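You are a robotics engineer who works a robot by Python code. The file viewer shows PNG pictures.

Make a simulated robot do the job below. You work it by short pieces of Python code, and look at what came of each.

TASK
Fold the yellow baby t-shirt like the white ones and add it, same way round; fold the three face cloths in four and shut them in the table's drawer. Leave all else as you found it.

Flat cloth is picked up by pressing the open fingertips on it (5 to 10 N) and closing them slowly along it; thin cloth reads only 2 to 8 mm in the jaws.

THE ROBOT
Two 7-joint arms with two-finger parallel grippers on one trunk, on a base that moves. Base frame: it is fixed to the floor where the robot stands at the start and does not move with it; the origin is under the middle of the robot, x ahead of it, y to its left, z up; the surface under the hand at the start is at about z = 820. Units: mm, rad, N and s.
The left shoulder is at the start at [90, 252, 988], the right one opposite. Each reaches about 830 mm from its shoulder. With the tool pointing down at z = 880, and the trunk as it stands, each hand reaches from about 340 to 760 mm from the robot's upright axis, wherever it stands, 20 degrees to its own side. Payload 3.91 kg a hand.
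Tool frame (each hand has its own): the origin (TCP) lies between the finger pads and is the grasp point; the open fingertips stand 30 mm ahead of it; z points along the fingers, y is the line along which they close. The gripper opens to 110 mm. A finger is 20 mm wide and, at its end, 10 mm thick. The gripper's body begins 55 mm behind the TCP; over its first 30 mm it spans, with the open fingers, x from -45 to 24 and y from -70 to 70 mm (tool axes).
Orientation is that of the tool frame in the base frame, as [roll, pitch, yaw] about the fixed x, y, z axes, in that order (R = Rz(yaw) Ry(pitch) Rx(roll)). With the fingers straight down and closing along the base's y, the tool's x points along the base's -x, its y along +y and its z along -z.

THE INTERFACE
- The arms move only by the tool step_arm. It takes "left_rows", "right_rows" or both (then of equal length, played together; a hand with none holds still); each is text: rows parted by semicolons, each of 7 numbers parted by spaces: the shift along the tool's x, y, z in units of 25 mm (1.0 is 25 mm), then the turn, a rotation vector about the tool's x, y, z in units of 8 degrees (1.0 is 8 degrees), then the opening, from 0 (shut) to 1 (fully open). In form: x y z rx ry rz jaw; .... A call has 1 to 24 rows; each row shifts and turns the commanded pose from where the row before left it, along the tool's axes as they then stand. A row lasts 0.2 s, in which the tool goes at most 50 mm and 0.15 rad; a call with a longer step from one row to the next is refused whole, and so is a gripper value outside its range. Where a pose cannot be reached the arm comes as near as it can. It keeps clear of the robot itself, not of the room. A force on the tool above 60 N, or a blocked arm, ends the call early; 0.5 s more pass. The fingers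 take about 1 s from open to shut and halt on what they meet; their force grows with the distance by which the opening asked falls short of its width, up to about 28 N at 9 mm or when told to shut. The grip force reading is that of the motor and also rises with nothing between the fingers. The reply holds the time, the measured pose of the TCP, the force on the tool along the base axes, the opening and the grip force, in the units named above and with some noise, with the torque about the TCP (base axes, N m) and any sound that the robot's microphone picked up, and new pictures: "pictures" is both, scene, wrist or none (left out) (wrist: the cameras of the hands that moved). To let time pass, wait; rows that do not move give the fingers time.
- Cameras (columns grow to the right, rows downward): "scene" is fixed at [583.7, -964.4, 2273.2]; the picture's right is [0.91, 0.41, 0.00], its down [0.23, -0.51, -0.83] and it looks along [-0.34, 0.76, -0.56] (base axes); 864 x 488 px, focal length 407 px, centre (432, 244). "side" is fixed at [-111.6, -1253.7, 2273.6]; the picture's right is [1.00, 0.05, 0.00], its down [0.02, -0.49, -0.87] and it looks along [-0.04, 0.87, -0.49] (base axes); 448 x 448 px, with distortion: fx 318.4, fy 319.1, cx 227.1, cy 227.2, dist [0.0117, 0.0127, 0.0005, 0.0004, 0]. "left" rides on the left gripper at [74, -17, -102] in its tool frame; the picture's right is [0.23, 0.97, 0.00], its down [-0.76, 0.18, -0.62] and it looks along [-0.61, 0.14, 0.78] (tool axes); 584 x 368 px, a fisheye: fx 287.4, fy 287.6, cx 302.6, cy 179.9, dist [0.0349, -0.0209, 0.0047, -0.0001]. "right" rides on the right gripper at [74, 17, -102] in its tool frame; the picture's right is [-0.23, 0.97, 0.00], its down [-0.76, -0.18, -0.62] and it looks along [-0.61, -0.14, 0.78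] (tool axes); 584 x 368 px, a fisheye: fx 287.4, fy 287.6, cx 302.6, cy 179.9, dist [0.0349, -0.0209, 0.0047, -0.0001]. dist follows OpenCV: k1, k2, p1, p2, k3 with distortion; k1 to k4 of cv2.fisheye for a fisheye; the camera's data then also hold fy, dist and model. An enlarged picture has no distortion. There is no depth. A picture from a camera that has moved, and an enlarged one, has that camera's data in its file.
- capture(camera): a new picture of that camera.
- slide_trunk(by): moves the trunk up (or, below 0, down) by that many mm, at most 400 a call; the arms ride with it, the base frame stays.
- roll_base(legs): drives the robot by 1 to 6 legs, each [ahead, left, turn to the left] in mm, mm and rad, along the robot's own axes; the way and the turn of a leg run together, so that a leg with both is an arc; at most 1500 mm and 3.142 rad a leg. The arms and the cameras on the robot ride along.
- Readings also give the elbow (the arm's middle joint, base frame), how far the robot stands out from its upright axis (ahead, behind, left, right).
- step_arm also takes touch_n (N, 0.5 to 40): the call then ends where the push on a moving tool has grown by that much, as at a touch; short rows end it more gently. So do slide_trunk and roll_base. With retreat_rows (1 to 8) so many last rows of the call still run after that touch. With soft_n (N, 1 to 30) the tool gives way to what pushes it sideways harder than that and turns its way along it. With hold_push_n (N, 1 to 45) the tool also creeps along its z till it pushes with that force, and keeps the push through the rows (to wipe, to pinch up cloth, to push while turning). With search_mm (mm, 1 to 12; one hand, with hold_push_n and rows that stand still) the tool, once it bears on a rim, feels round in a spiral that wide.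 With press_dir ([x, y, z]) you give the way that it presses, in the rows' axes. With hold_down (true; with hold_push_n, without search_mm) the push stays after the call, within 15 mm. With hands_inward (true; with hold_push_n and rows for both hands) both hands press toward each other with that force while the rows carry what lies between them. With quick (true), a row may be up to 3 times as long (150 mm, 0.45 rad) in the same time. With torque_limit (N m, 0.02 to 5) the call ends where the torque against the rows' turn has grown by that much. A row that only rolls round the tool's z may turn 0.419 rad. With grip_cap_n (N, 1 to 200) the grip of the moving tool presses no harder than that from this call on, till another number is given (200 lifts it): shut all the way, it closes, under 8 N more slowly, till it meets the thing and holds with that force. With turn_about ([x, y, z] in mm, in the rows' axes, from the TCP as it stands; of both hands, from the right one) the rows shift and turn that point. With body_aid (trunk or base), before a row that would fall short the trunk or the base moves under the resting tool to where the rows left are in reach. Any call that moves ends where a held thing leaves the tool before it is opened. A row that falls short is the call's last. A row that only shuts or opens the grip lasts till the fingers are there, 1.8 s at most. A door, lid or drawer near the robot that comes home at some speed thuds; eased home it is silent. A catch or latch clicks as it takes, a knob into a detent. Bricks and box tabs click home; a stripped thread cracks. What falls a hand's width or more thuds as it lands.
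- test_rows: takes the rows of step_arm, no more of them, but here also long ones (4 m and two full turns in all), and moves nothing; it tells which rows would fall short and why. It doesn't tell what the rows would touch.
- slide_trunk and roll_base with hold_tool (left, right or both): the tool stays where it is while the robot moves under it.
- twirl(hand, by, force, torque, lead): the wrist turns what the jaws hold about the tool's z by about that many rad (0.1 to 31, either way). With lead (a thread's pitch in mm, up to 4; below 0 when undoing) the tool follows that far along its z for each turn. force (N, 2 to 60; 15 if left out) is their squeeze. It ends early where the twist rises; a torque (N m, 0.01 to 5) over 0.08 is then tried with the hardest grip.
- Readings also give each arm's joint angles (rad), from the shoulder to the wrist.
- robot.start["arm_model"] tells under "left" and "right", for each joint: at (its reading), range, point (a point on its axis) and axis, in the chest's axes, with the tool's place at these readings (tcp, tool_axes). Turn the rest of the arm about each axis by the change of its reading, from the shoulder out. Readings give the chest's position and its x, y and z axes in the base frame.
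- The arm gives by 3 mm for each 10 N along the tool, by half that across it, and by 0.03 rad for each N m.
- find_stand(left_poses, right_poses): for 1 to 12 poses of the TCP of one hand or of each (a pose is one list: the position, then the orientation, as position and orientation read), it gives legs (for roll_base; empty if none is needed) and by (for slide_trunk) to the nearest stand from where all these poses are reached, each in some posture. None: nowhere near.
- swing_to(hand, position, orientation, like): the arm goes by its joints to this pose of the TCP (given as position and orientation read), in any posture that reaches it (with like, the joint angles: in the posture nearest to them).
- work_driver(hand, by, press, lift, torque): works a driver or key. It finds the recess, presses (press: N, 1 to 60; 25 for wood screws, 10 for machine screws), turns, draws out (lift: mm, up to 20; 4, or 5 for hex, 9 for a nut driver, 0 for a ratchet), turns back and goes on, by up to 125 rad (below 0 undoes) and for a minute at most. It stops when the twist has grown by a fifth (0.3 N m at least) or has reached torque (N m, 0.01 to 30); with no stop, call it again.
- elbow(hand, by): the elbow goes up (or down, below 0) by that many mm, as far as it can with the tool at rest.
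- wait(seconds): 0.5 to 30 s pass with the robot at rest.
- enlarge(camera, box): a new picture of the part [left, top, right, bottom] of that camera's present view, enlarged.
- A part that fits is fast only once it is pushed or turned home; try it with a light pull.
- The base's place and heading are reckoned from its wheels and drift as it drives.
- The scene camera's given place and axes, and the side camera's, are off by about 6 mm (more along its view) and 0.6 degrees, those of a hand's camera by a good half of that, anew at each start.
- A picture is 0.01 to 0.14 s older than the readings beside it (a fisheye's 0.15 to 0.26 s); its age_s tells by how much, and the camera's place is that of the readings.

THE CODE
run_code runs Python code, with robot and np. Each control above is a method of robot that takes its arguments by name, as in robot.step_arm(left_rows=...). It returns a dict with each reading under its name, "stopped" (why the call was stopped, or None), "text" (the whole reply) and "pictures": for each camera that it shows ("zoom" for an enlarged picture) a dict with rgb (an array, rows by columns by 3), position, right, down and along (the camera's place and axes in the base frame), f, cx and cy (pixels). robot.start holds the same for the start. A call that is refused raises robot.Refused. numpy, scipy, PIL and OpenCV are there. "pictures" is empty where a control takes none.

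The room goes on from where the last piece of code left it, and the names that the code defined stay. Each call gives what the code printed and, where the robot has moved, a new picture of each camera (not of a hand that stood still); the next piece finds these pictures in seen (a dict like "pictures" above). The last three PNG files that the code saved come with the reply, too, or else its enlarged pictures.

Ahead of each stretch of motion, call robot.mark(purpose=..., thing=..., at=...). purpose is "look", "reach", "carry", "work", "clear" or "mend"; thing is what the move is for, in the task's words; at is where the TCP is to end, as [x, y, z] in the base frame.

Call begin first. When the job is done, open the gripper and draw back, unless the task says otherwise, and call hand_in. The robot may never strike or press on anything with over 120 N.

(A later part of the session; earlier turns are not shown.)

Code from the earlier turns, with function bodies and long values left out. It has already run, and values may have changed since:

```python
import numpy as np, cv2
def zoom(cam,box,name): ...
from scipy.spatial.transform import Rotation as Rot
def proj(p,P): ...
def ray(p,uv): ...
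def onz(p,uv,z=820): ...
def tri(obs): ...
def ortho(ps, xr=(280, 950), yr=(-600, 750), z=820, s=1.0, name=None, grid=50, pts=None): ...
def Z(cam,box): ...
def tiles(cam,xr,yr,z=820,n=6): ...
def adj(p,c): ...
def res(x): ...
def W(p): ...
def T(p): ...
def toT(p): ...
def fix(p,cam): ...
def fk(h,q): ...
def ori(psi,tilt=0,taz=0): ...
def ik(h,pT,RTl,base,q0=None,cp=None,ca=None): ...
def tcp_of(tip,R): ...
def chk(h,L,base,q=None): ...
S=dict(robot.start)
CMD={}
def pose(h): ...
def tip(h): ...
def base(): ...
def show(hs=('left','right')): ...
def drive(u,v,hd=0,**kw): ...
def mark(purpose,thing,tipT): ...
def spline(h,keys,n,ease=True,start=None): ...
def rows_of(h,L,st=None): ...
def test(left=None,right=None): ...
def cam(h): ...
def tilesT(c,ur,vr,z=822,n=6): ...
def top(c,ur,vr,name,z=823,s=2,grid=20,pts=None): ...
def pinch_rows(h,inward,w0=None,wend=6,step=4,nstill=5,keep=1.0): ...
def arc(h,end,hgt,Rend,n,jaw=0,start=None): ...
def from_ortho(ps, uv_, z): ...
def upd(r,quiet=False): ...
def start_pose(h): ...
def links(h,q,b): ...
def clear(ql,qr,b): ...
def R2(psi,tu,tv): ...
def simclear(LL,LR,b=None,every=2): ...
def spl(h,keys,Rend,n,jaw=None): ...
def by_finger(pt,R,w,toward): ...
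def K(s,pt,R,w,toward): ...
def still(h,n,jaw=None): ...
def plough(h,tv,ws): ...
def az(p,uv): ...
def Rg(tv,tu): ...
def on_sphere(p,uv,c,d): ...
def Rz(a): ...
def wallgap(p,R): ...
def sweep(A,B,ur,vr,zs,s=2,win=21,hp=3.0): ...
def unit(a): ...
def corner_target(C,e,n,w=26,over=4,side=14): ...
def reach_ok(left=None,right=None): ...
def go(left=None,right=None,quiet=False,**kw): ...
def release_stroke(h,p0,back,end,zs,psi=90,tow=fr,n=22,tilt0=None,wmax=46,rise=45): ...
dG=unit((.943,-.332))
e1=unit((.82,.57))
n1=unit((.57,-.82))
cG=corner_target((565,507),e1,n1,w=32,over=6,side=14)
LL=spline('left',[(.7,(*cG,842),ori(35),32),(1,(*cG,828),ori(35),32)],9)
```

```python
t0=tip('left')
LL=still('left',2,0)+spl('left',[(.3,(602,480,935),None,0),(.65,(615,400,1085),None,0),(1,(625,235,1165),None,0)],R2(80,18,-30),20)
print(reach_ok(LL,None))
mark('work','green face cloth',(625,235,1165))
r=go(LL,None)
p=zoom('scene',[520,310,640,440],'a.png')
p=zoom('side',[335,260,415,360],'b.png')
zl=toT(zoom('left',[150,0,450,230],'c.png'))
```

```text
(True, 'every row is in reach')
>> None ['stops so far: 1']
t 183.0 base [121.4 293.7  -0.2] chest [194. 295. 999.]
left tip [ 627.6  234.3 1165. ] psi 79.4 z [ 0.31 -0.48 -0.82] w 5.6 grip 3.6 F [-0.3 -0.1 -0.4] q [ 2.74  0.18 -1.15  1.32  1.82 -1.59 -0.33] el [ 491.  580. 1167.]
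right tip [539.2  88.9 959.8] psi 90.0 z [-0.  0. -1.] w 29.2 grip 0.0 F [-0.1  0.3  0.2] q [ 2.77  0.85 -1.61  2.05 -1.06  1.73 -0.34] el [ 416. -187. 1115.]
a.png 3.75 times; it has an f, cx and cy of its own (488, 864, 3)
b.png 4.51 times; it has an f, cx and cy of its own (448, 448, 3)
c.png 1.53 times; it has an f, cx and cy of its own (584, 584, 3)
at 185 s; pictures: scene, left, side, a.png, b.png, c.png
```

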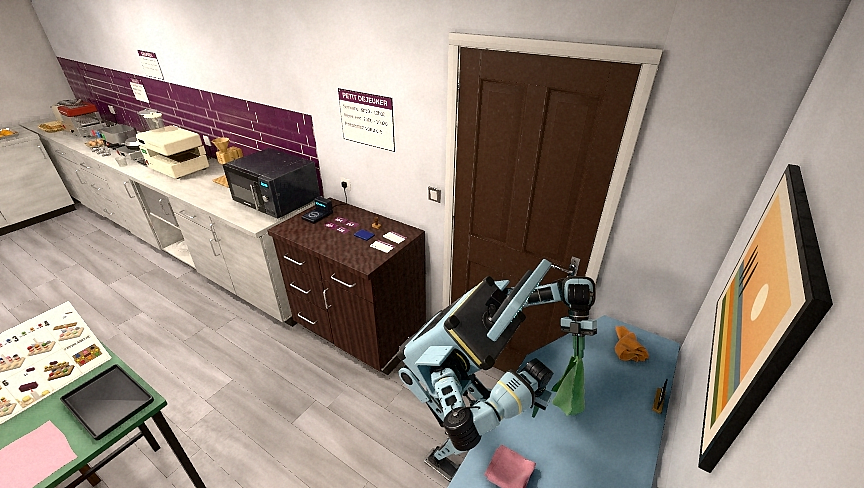

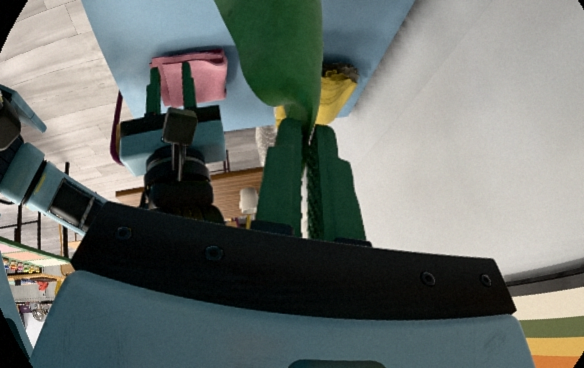

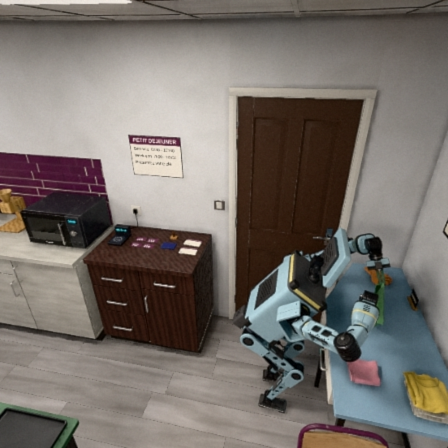

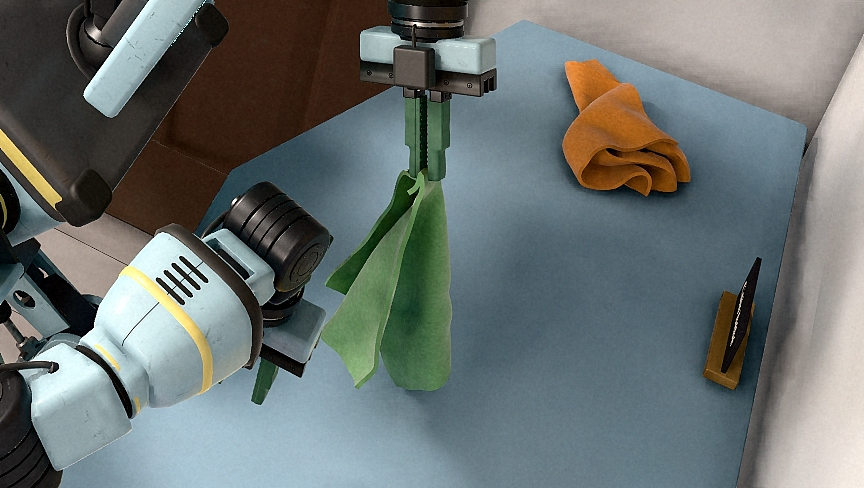

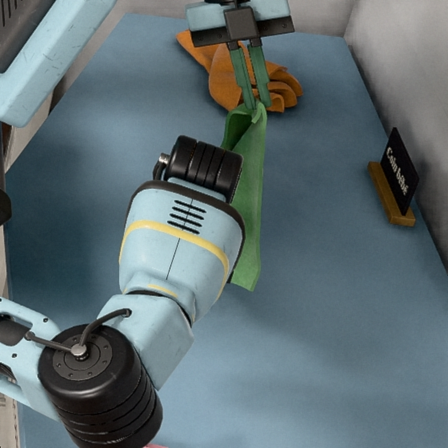

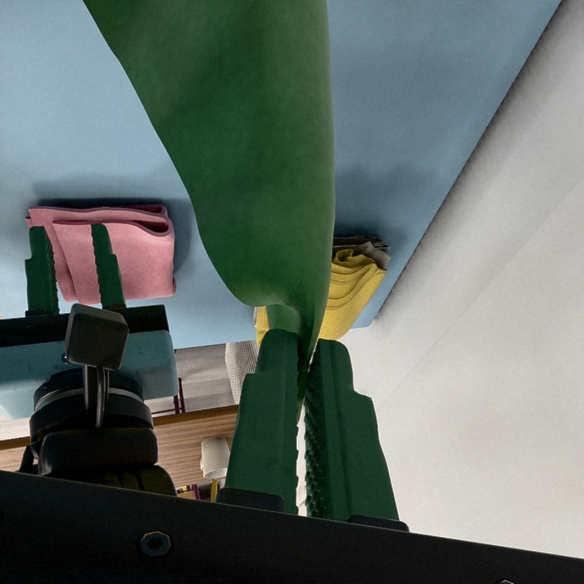

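```python
g1=fix(zoom('scene',[545,352,605,422],'a.png'),'scene')
zl=toT(zoom('left',[120,0,400,60],'b.png'))
g2=fix(zoom('side',[362,270,402,330],'c.png'),'side')
```

```text
a.png 6.97 times; it has an f, cx and cy of its own (488, 864, 3)
b.png 1.61 times; it has an f, cx and cy of its own (584, 584, 3)
c.png 7.51 times; it has an f, cx and cy of its own (448, 448, 3)
at 190 s; pictures: a.png, b.png, c.png
```

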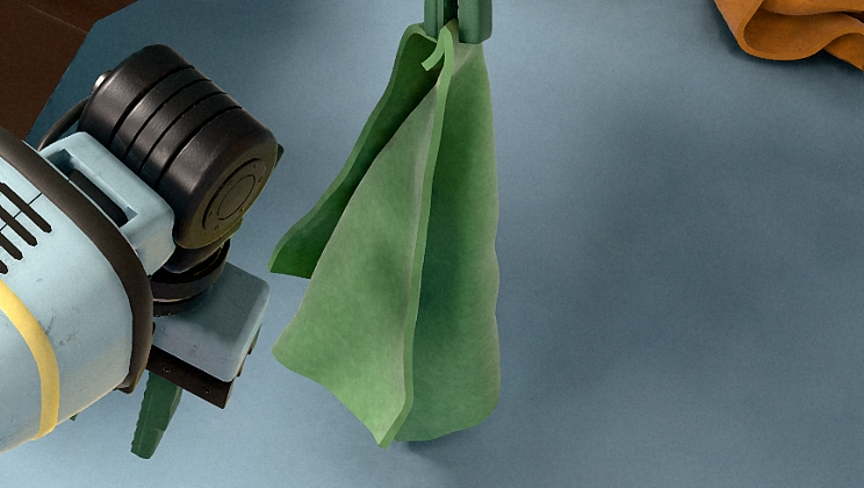

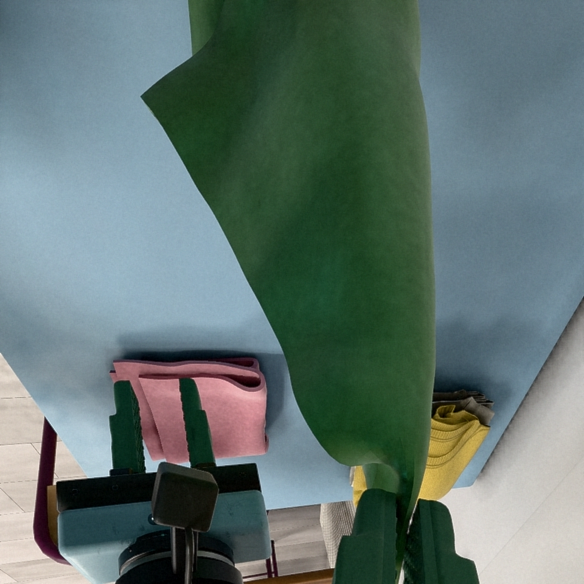

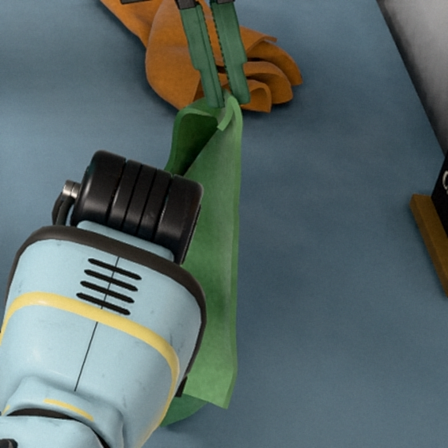

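```python
Cf,e=tri([(g1,(383,446)),(g2,(226,408))]); print('front corner',Cf,e,np.linalg.norm(Cf-tip('left')))
print('front edge kink',tri([(g1,(409,405)),(g2,(236,372))]))
print('front edge top',tri([(g1,(446,28)),(g2,(229,95))]), tip('left'))
Cb,e=tri([(g1,(270,270)),(zl,(141,96))]); print('back corner',Cb,e,np.linalg.norm(Cb-tip('left')))
for d in(255,270): print('bulge',on_sphere(g1,(273,350),tip('left'),d))
for z in (905,920): print(onz(g1,(330,390),z))
```

```text
front corner [661.66500047 151.4025069  956.2760533 ] [0.1453357881626439, 0.1453357881625415] 227.11135348468176
front edge kink (array([666.35867144, 165.09118891, 978.92388469]), [0.37328582016814726, 0.3732858201683479])
front edge top (array([ 626.9454184 ,  221.41231837, 1183.83224736]), [0.6882705564994825, 0.6882705564995283]) [ 627.61628359  234.26262989 1164.97308677]
back corner [569.6905239  235.42031779 940.48210969] [4.751023314814242, 4.751023314814168] 231.84678704902504
bulge [590.50522442 207.86656761 914.07267389]
bulge [588.83464892 220.29817817 898.1379712 ]
[624.01367999 208.00898379 905.        ]
[625.20864266 196.38259429 920.        ]
at 190 s; pictures: none, as the robot has not moved
```

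```python
LL=spline('left',[(1,(635,335,1190),R2(28,20,-24),0)],14)
LR=spline('right',[(1,(595,165,990),R2(90,0,62),50)],14)
print(reach_ok(LL,LR)); simclear(LL,LR)
mark('reach','green face cloth',(600,270,960))
r=go(LL,LR)
g1=fix(zoom('scene',[535,335,615,415],'a.png'),'scene')
zr=toT(zoom('right',[170,0,430,200],'b.png'))
g2=fix(zoom('side',[345,255,405,335],'c.png'),'side')
```

```text
(True, 'every row is in reach')
[(0, 0, 0, 110), (2, 0, 0, 126), (4, 0, 0, 148), (6, 0, 0, 177), (8, 0, 0, 203), (10, 0, 0, 225), (12, 0, 0, 244), (13, 0, 0, 251)]
[ 2.75  0.33 -1.07  1.34  1.8  -1.79 -1.37] [ 2.33  1.09 -1.39  1.96 -0.67  0.99 -0.82]
>> None ['stops so far: 1']
t 193.9 base [121.4 293.7  -0.2] chest [ 194.  295. 1000.]
left tip [ 634.7  335.4 1190.9] psi 34.0 z [ 0.34 -0.38 -0.86] w 5.5 grip 3.3 F [-0.5  0.5 -0.2] q [ 2.75  0.33 -1.07  1.34  1.8  -1.8  -1.36] el [ 480.  629. 1168.]
right tip [595.5 164.4 990. ] psi 90.1 z [-0.    0.88 -0.47] w 49.3 grip 0.1 F [ 0.9 -0.1  0.1] q [ 2.29  1.1  -1.34  1.96 -0.7   1.   -0.81] el [ 385. -240. 1009.]
a.png 6.10 times; it has an f, cx and cy of its own (488, 864, 3)
b.png 1.82 times; it has an f, cx and cy of its own (584, 584, 3)
c.png 5.63 times; it has an f, cx and cy of its own (448, 448, 3)
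at 195 s; pictures: scene, right, left, side, a.png, b.png, c.png
```

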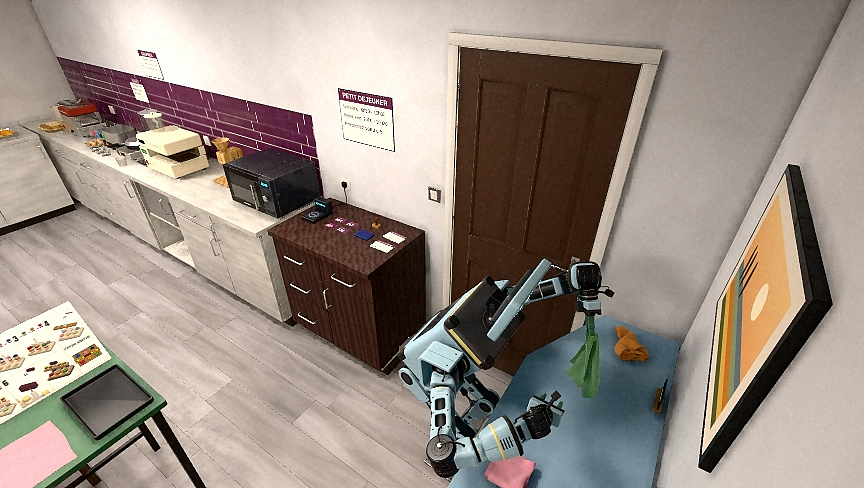

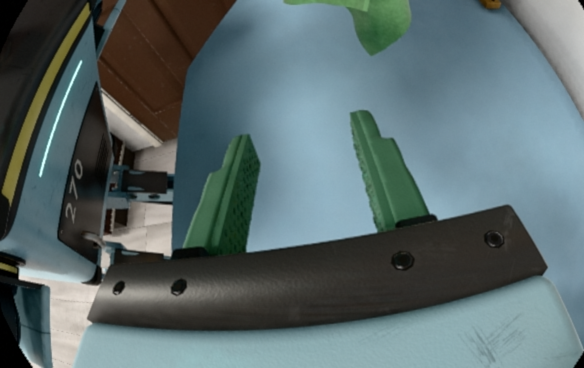

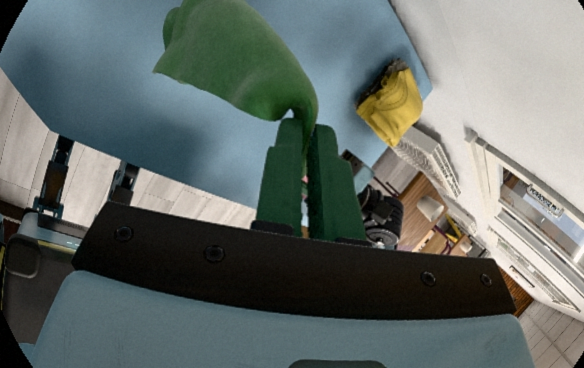

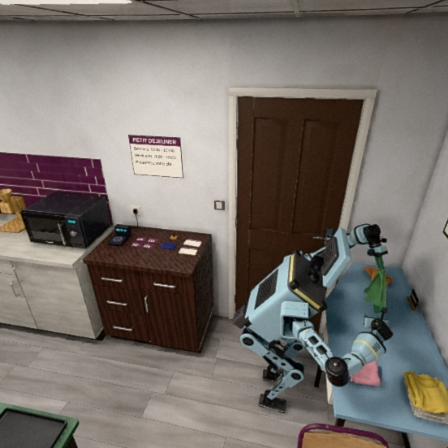

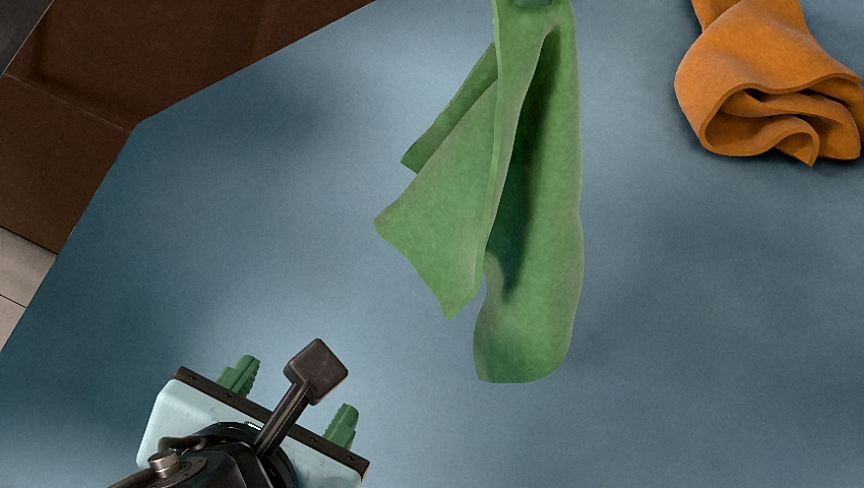

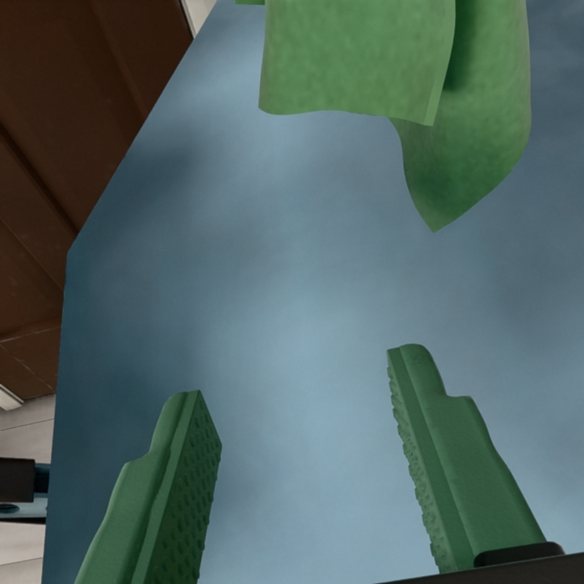

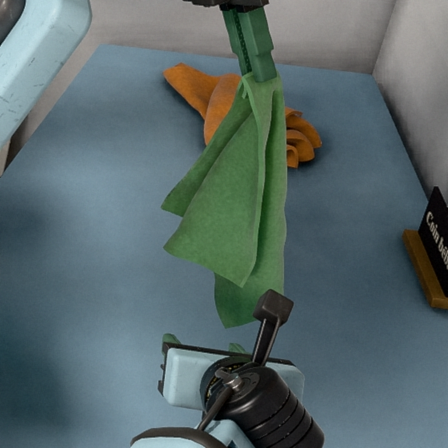

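```python
Cf,e=tri([(g1,(448,319)),(g2,(242,287)),(zr,(430,125))]); print('corner',Cf,e)
print(tri([(g1,(448,319)),(zr,(430,125))]),tri([(g1,(448,319)),(g2,(242,287))]))
Bf,e=tri([(g1,(375,222)),(g2,(163,247)),(zr,(261,108))]); print('bulge',Bf,e)
print('kink',tri([(g1,(477,290)),(g2,(254,263)),(zr,(452,25))]))
print('bottom',tri([(g1,(479,379)),(g2,(226,328)),(zr,(434,232))]))
d=Bf-Cf; print(np.degrees(np.arctan2(d[1],d[0])),np.degrees(np.arcsin(d[2]/np.linalg.norm(d))))
```

```text
corner [655.09521102 266.59038896 984.85407923] [0.843768820363961, 2.153976427371388, 1.8360124031081033]
(array([654.75962506, 269.65209502, 983.31260646]), [0.7757935508446563, 0.7757935508447062]) (array([655.97739612, 266.96673058, 983.7324569 ]), [1.3368743154695222, 1.3368743154696519])
bulge [592.17559303 328.20252021 970.38442459] [0.5613606208640829, 0.4639244720340734, 0.5668141746442615]
kink (array([ 664.28911267,  278.65196644, 1007.41081441]), [0.9670873565423282, 1.5529986280117376, 2.115385103104276])
bottom (array([678.01403477, 340.32580812, 862.03159385]), [1.5275220922218804, 2.599377909357217, 4.114381797304021])
135.6015391242247 -9.331003110471741
at 195 s; pictures: none, as the robot has not moved
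```

```python
RRa=Rz(28)@R2(90,0,72); print(RRa[:,2])
G=np.array([645,290,993.])
LR=spline('right',[(.6,G-RRa[:,2]*50,RRa,42),(1,G,RRa,42)],11)
r=go(None,LR)
g1=fix(zoom('scene',[555,360,615,410],'a.png'),'scene')
zr=toT(zoom('right',[190,20,420,200],'b.png'))
```

```text
[-0.44649399  0.83973306 -0.30901699]
>> None ['stops so far: 1']
t 197.1 base [121.5 293.7  -0.2] chest [ 194.  295. 1000.]
left tip [ 634.4  334.8 1190.2] psi 33.6 z [ 0.34 -0.38 -0.86] w 5.5 grip 3.8 F [-0.4 -0.4 -0.1] q [ 2.75  0.32 -1.07  1.33  1.8  -1.8  -1.37] el [ 481.  629. 1167.]
right tip [645.4 289.8 993.4] psi 118.0 z [-0.44  0.84 -0.31] w 42.2 grip 0.1 F [ 2.6 -0.4 -0.2] q [ 2.17  0.5  -1.28  1.33 -0.5   1.35 -1.22] el [516. -91. 985.]
a.png 9.76 times; it has an f, cx and cy of its own (488, 864, 3)
b.png 2.16 times; it has an f, cx and cy of its own (584, 584, 3)
at 197 s; pictures: scene, right, side, a.png, b.png
```

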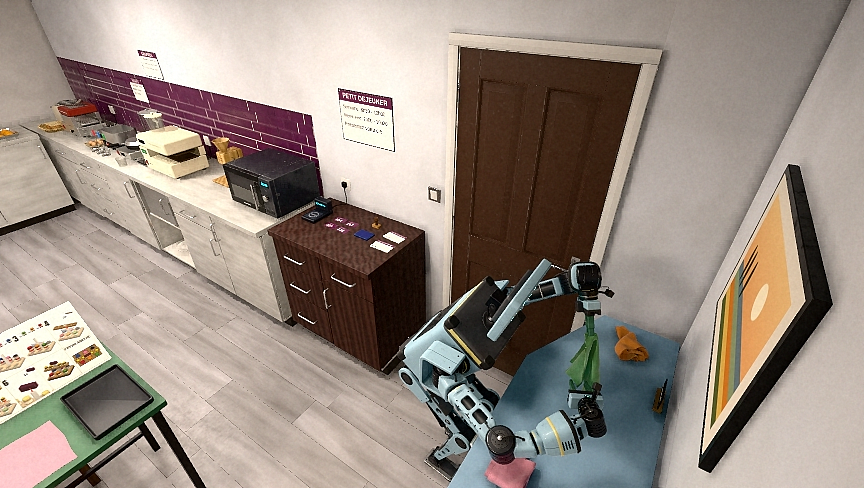

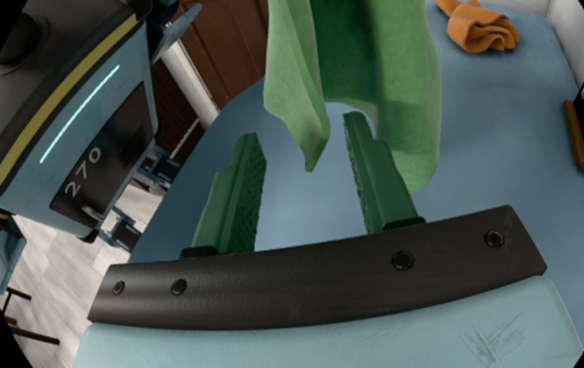

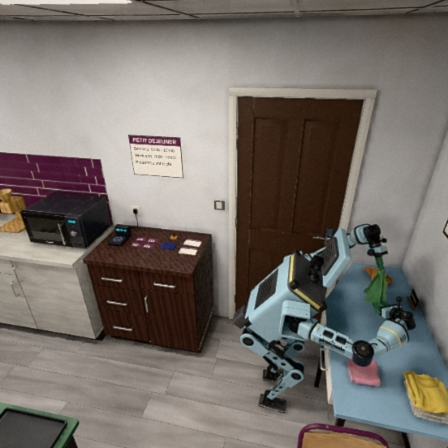

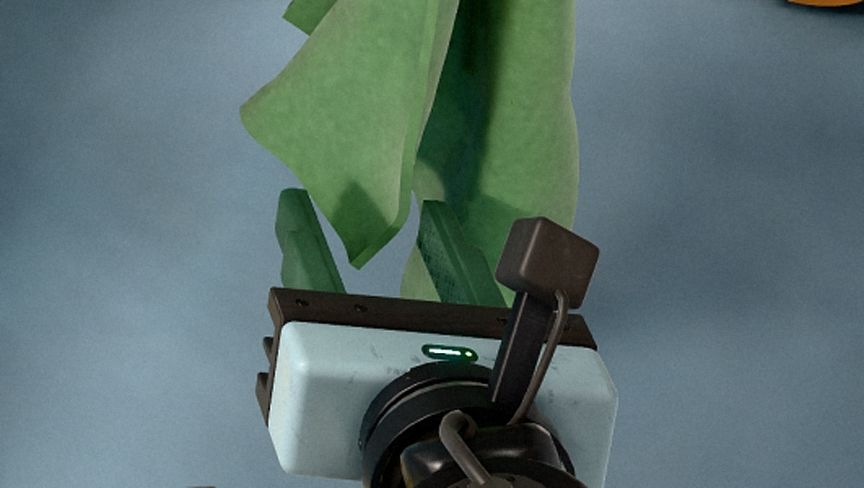

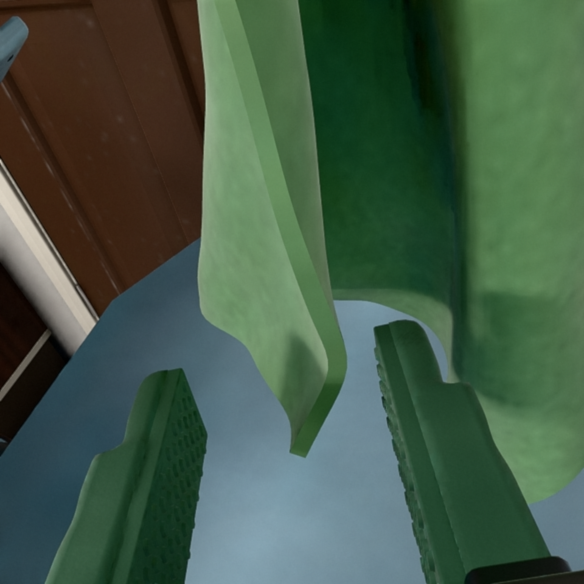

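```python
p,R=start_pose('right'); t0=p+30*R[:,2]
r=go(None,[(t0+R[:,2]*2,R,w) for w in(30,16,0)]+[(t0+R[:,2]*2,R,0)])
zr=toT(zoom('right',[190,20,420,200],'b.png'))
```

```text
>> None ['stops so far: 1']
t 198.6 base [121.5 293.7  -0.2] chest [ 194.  295. 1000.]
left tip [ 634.5  334.7 1190.2] psi 33.6 z [ 0.34 -0.38 -0.86] w 5.5 grip 3.7 F [-0.5 -0.2  0.1] q [ 2.75  0.32 -1.07  1.33  1.8  -1.8  -1.37] el [ 480.  629. 1167.]
right tip [644.3 291.6 992.4] psi 118.0 z [-0.44  0.84 -0.31] w 2.7 grip 27.6 F [ 2.7 -0.3 -0.2] q [ 2.17  0.5  -1.28  1.33 -0.5   1.35 -1.22] el [516. -90. 984.]
b.png 2.16 times; it has an f, cx and cy of its own (584, 584, 3)
at 199 s; pictures: scene, right, side, b.png
```

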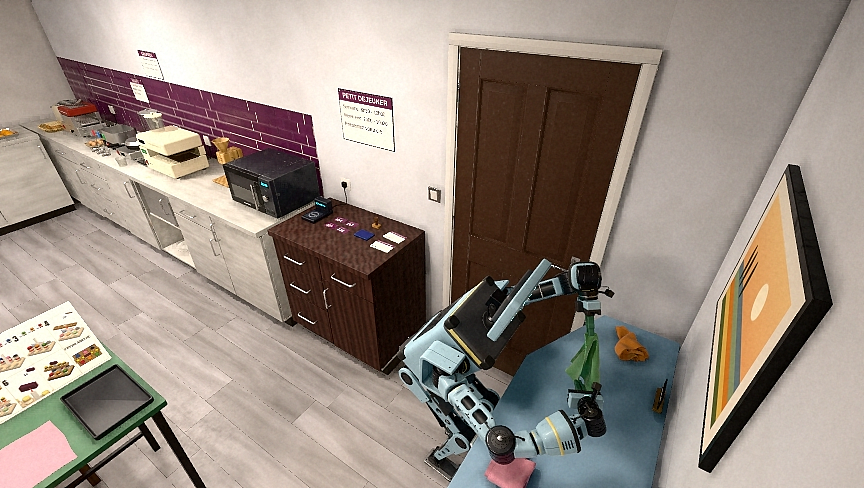

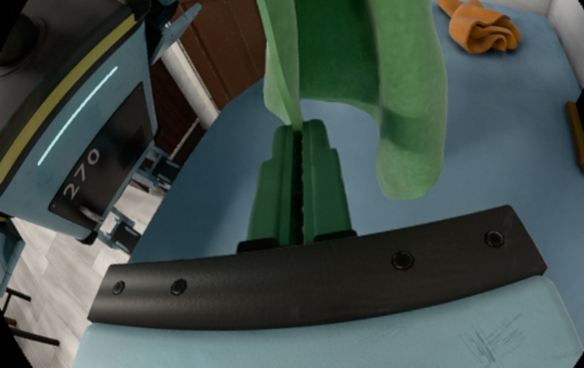

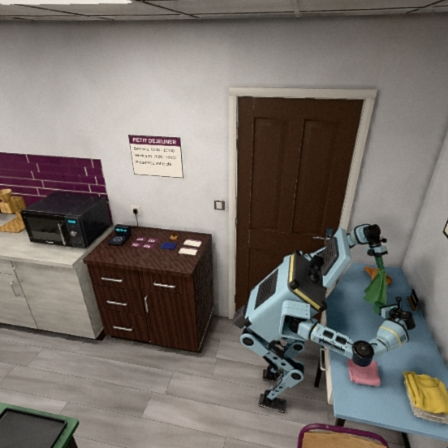

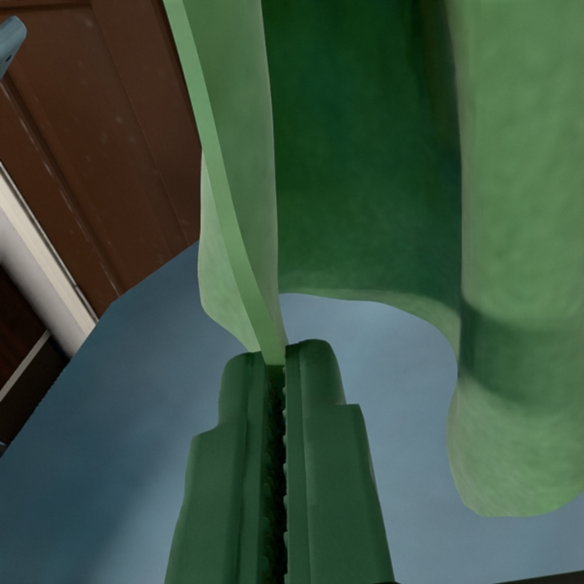

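```python
def start_pose(h):
    p,R=pose(h); Fz=-(T(S[h+'_force'])@R[:,2])
    if Fz>3: p=p+R[:,2]*0.45*Fz
    if h in CMD:
        pc,Rc=CMD[h]
        if Rot.from_matrix(Rc.T@R).magnitude()<.006: R=Rc
        if np.linalg.norm(pc-p)<1.0: p=pc
    return p,R
LL=spl('left',[(.5,(620,365,1165),None,0),(1,(580,380,1095),None,0)],R2(5,15,-10),18)
LR=spl('right',[(.5,(622,196,1058),None,0),(1,(580,168,1097),None,0)],R2(90,12,0),18)
print(max(np.linalg.norm(a[0]-b[0]) for a,b in zip(LL,LR))); simclear(LL,LR)
mark('work','green face cloth',(580,380,1095))
r=go(LL,LR)
g1=fix(zoom('scene',[520,330,620,430],'a.png'),'scene')
zr=toT(zoom('right',[150,0,450,230],'b.png')); zl=toT(zoom('left',[150,0,550,230],'c.png'))
```

```text
212.00943375236866
[(0, 0, 0, 184), (2, 0, 0, 171), (4, 0, 0, 157), (6, 0, 0, 141), (8, 0, 0, 121), (10, 0, 0, 100), (12, 0, 0, 81), (14, 0, 0, 65), (16, 0, 0, 52), (17, 0, 0, 48)]
[ 2.64  0.46 -1.09  1.72  1.87 -1.92 -1.62] [ 2.95  0.52 -1.51  1.66 -1.07  1.83 -0.35]
>> None ['stops so far: 1']
t 202.8 base [121.5 293.7  -0.2] chest [ 194.  295. 1000.]
left tip [ 579.2  379.8 1095.4] psi 7.7 z [ 0.25 -0.17 -0.95] w 5.7 grip 3.6 F [-0.1 -2.4  0.3] q [ 2.63  0.45 -1.08  1.72  1.87 -1.93 -1.62] el [ 487.  669. 1130.]
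right tip [ 579.8  168.2 1097.2] psi 89.9 z [ 0.21  0.   -0.98] w 2.6 grip 27.8 F [-0.5  2.  -0.6] q [ 2.91  0.52 -1.46  1.66 -1.09  1.86 -0.33] el [ 439.  -98. 1187.]
a.png 4.88 times; it has an f, cx and cy of its own (488, 864, 3)
b.png 1.53 times; it has an f, cx and cy of its own (584, 584, 3)
c.png 0.98 times; it has an f, cx and cy of its own (584, 584, 3)
at 204 s; pictures: scene, right, left, side, a.png, b.png, c.png
```

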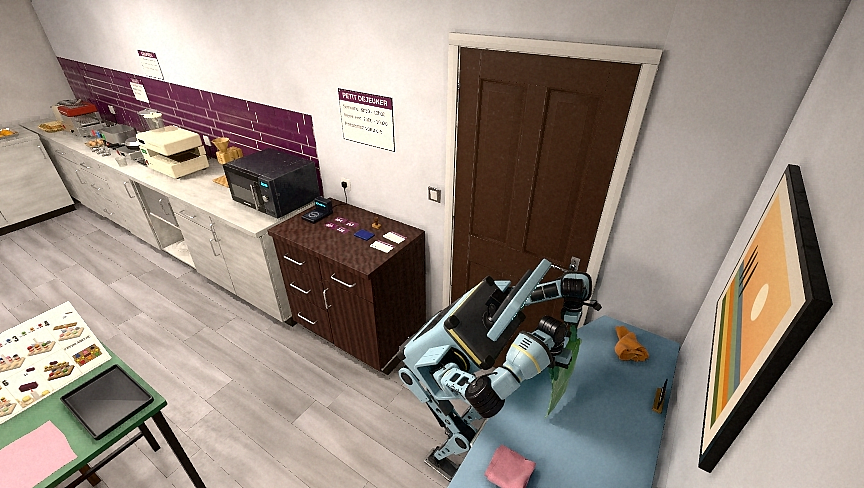

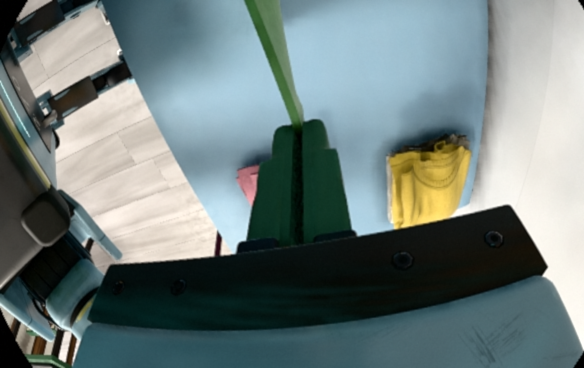

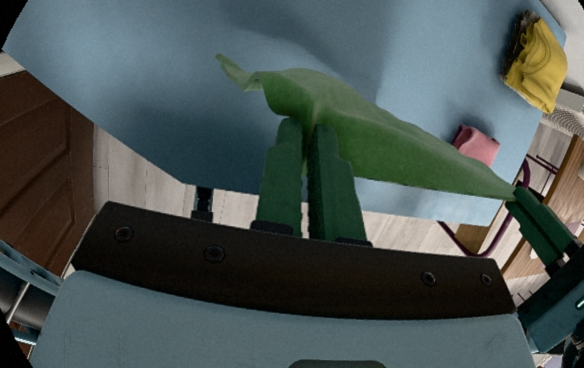

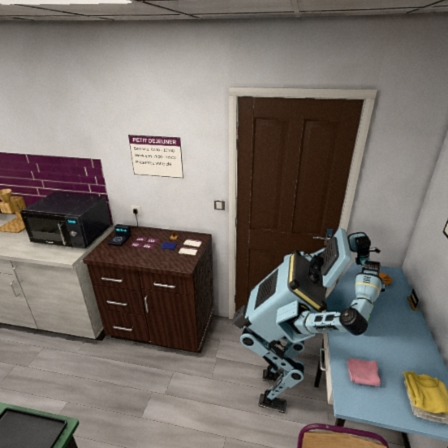

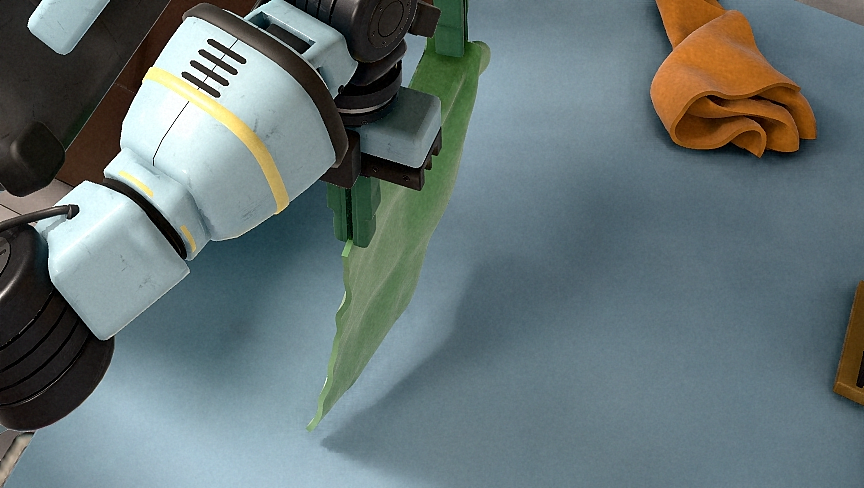

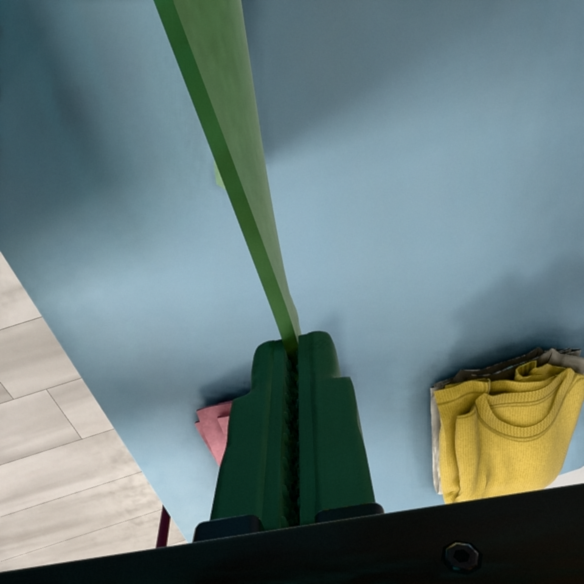

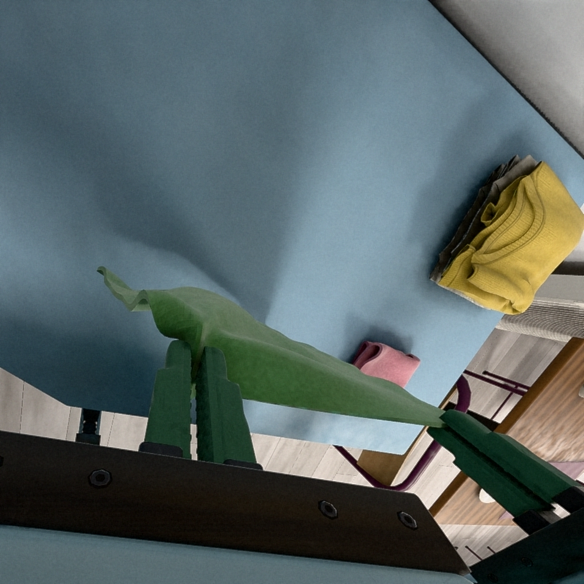

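```python
import inspect
show()
```

```text
left tip [ 579.2  379.8 1095.4] psi 7.7 z [ 0.25 -0.17 -0.95] w 5.7 grip 3.6 F [-0.1 -2.4  0.3] q [ 2.63  0.45 -1.08  1.72  1.87 -1.93 -1.62] el [ 487.  669. 1130.]
right tip [ 579.8  168.2 1097.2] psi 89.9 z [ 0.21  0.   -0.98] w 2.6 grip 27.8 F [-0.5  2.  -0.6] q [ 2.91  0.52 -1.46  1.66 -1.09  1.86 -0.33] el [ 439.  -98. 1187.]
at 204 s; pictures: none, as the robot has not moved
```

```python
from PIL import Image
r=robot.capture(camera='scene'); Image.fromarray(r['pictures']['scene']['rgb']).save('a.png')
p=zoom('side',[150,130,310,290],'b.png')
p=zoom('scene',[330,130,570,290],'c.png')
```

```text
b.png 2.80 times; it has an f, cx and cy of its own (448, 448, 3)
c.png 3.05 times; it has an f, cx and cy of its own (488, 864, 3)
at 204 s; pictures: a.png, b.png, c.png
```

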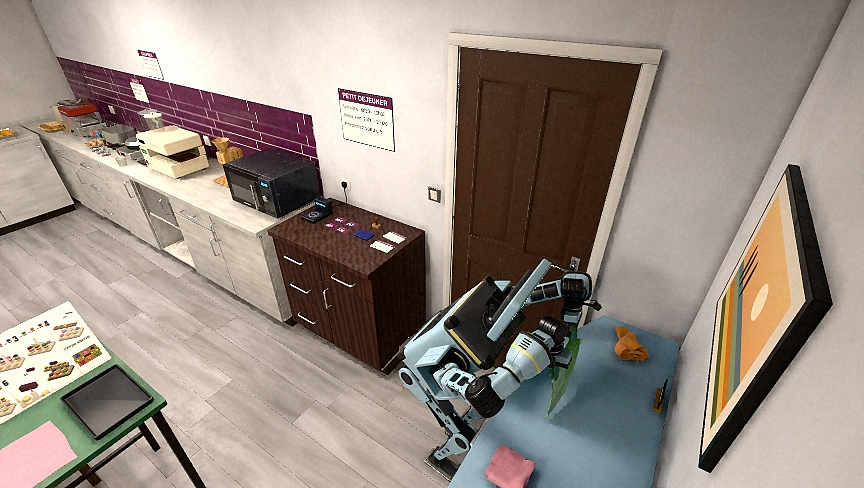

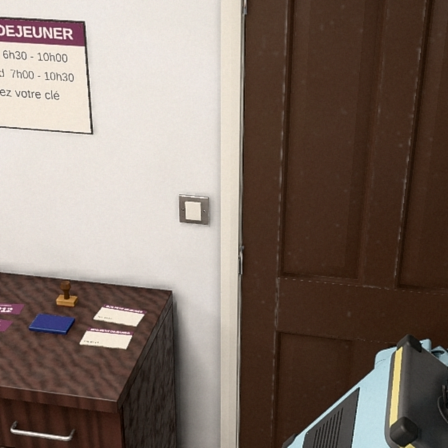

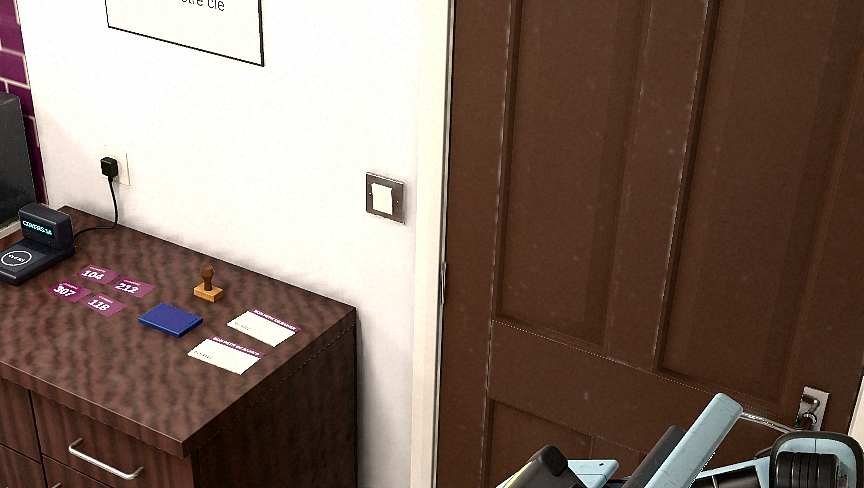

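```python
p=zoom('scene',[480,290,700,450],'a.png')
r=robot.capture(camera='side'); Image.fromarray(r['pictures']['side']['rgb']).save('c.png')
ps=fix(r['pictures']['side'],'side')
uv=proj(ps,np.array([580,280,950.])); print(uv)
uv=np.ravel(uv)
p=zoom('side',[int(uv[0]-45),int(uv[1]-45),int(uv[0]+45),int(uv[1]+45)],'b.png')
```

```text
a.png 3.05 times; it has an f, cx and cy of its own (488, 864, 3)
[362.45074447 306.93175376]
b.png 5.01 times; it has an f, cx and cy of its own (448, 448, 3)
at 204 s; pictures: a.png, c.png, b.png
```

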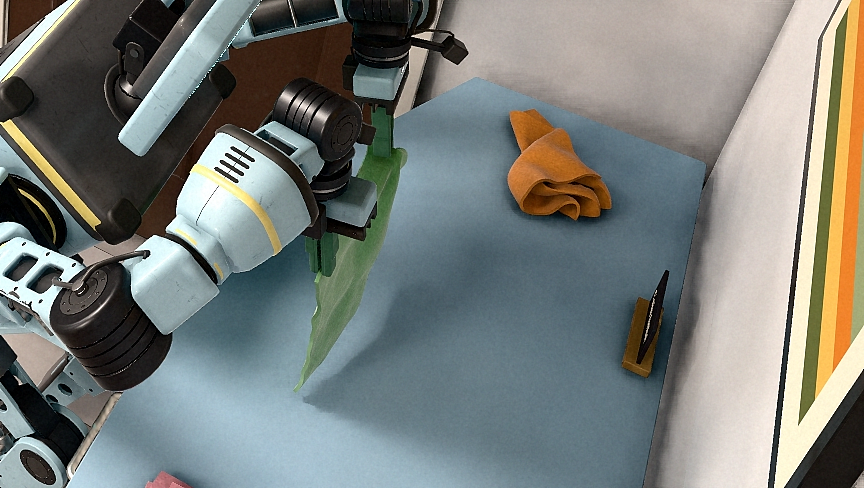

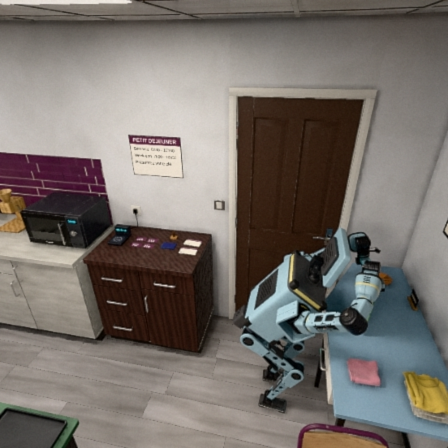

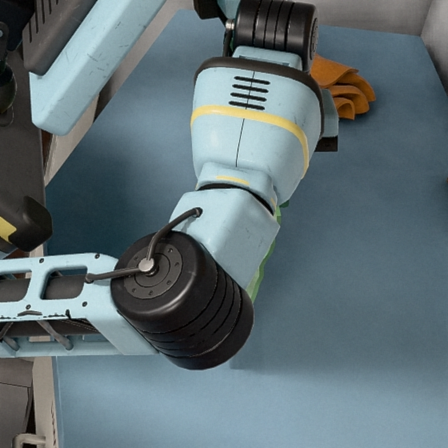

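```python
LL=spline('left',[(.33,(497,377.5,1073),R2(5,9,-9),0),(.5,(528,377.5,1040),R2(5,7,-9),0),(1,(700,377.5,912),R2(5,0,-8),0)],24)
LR=spline('right',[(.33,(497,170,1075),R2(90,7,0),0),(.5,(528,170,1043),R2(90,5,0),0),(1,(700,170,915),R2(90,0,0),0)],24)
test(LL,LR)
mark('carry','green face cloth',(700,274,912))
go(LL,LR)
top('scene',(420,800),(100,470),'a.png',z=824,s=2)
top('side',(420,800),(100,470),'b.png',z=824,s=2)
```

```text
left 24 rows, max step [20.228  0.014]
right 24 rows, max step [20.17   0.013]
every row is in reach
>> None ['stops so far: 1']
t 209.5 base [121.5 293.7  -0.2] chest [ 193.  295. 1002.]
left tip [699.7 378.3 912.6] psi 5.2 z [ 0.   -0.14 -0.99] w 5.5 grip 3.9 F [-0.3 -1.   0.2] q [ 2.33  0.39 -1.34  1.4   1.71 -1.75 -1.99] el [ 526.  646. 1038.]
right tip [699.5 170.  915.3] psi 89.8 z [-0.  0. -1.] w 2.6 grip 28.0 F [-0.3  1.1  0. ] q [ 2.52  0.43 -1.62  1.41 -1.29  1.7  -0.58] el [ 509.  -68. 1089.]
at 210 s; pictures: scene, right, left, side, a.png, b.png
```

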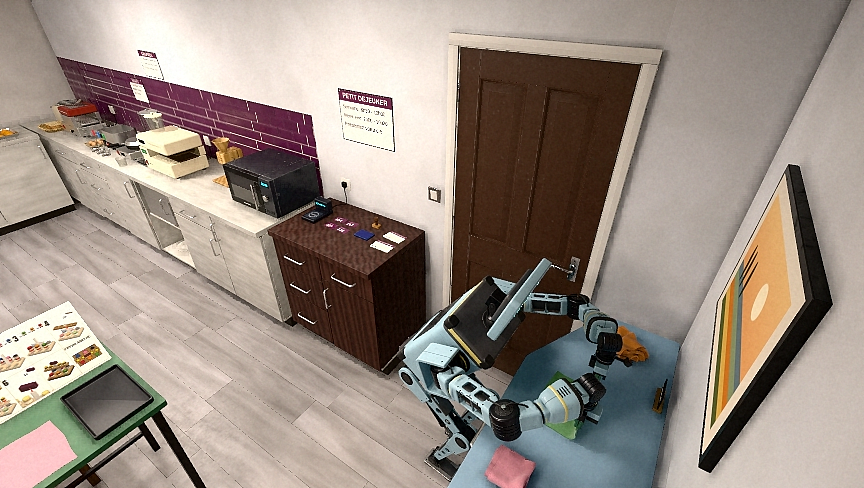

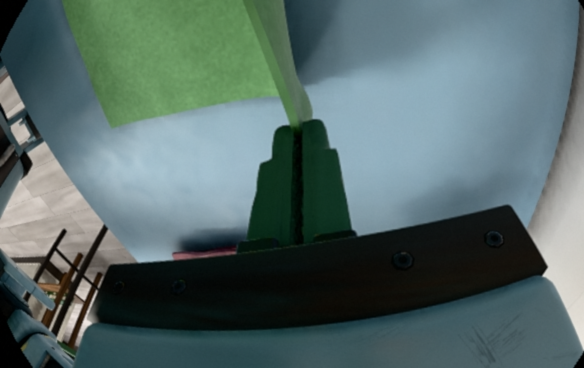

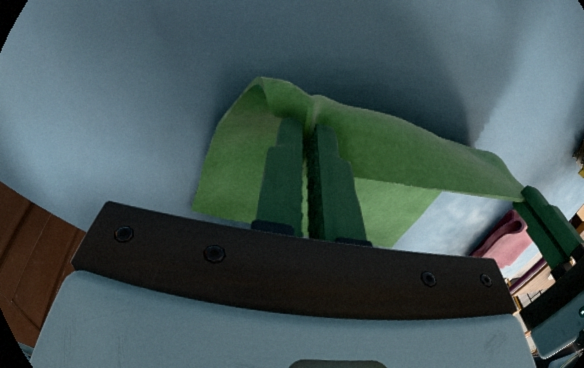

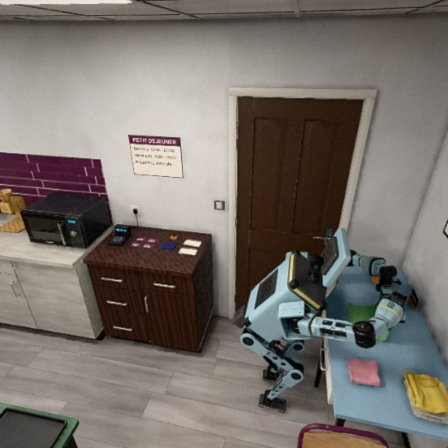

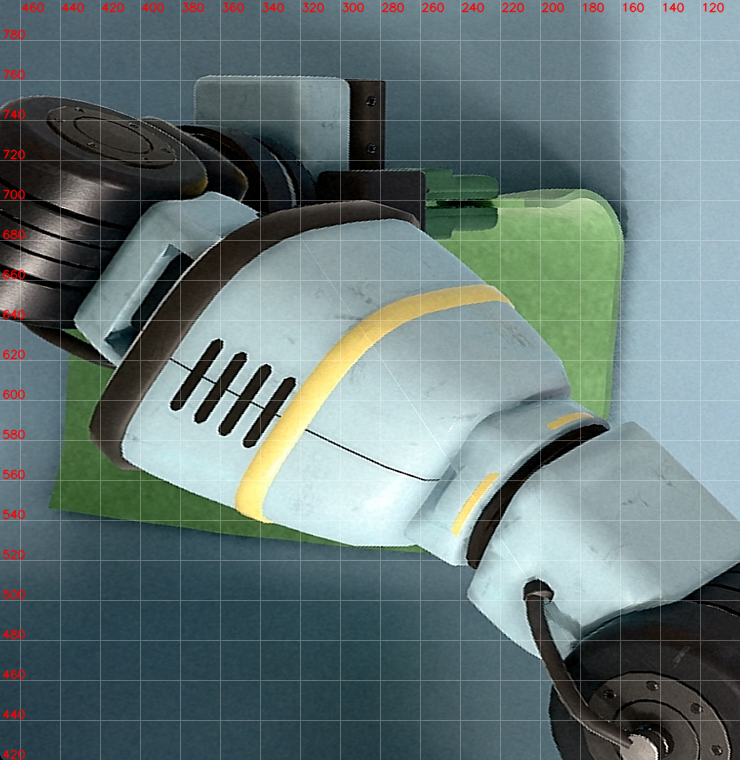

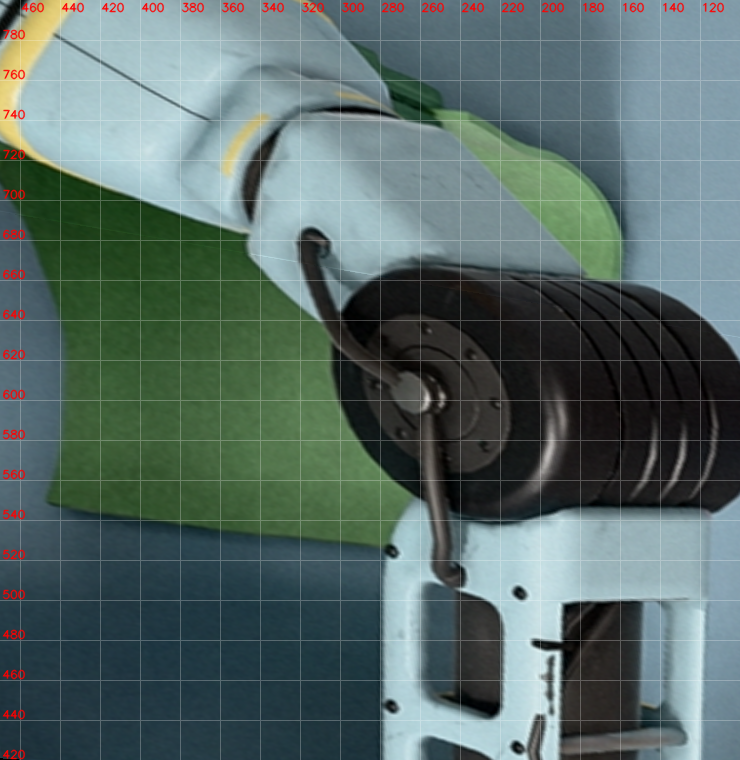

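```python
top('right',(440,760),(100,470),'a.png',z=824,s=2)
top('left',(440,760),(100,500),'b.png',z=824,s=2)
zoom('left',[180,50,400,230],'c.png')
```

```text
c.png 2.36 times; it has an f, cx and cy of its own (584, 584, 3)
at 210 s; pictures: a.png, b.png, c.png
```

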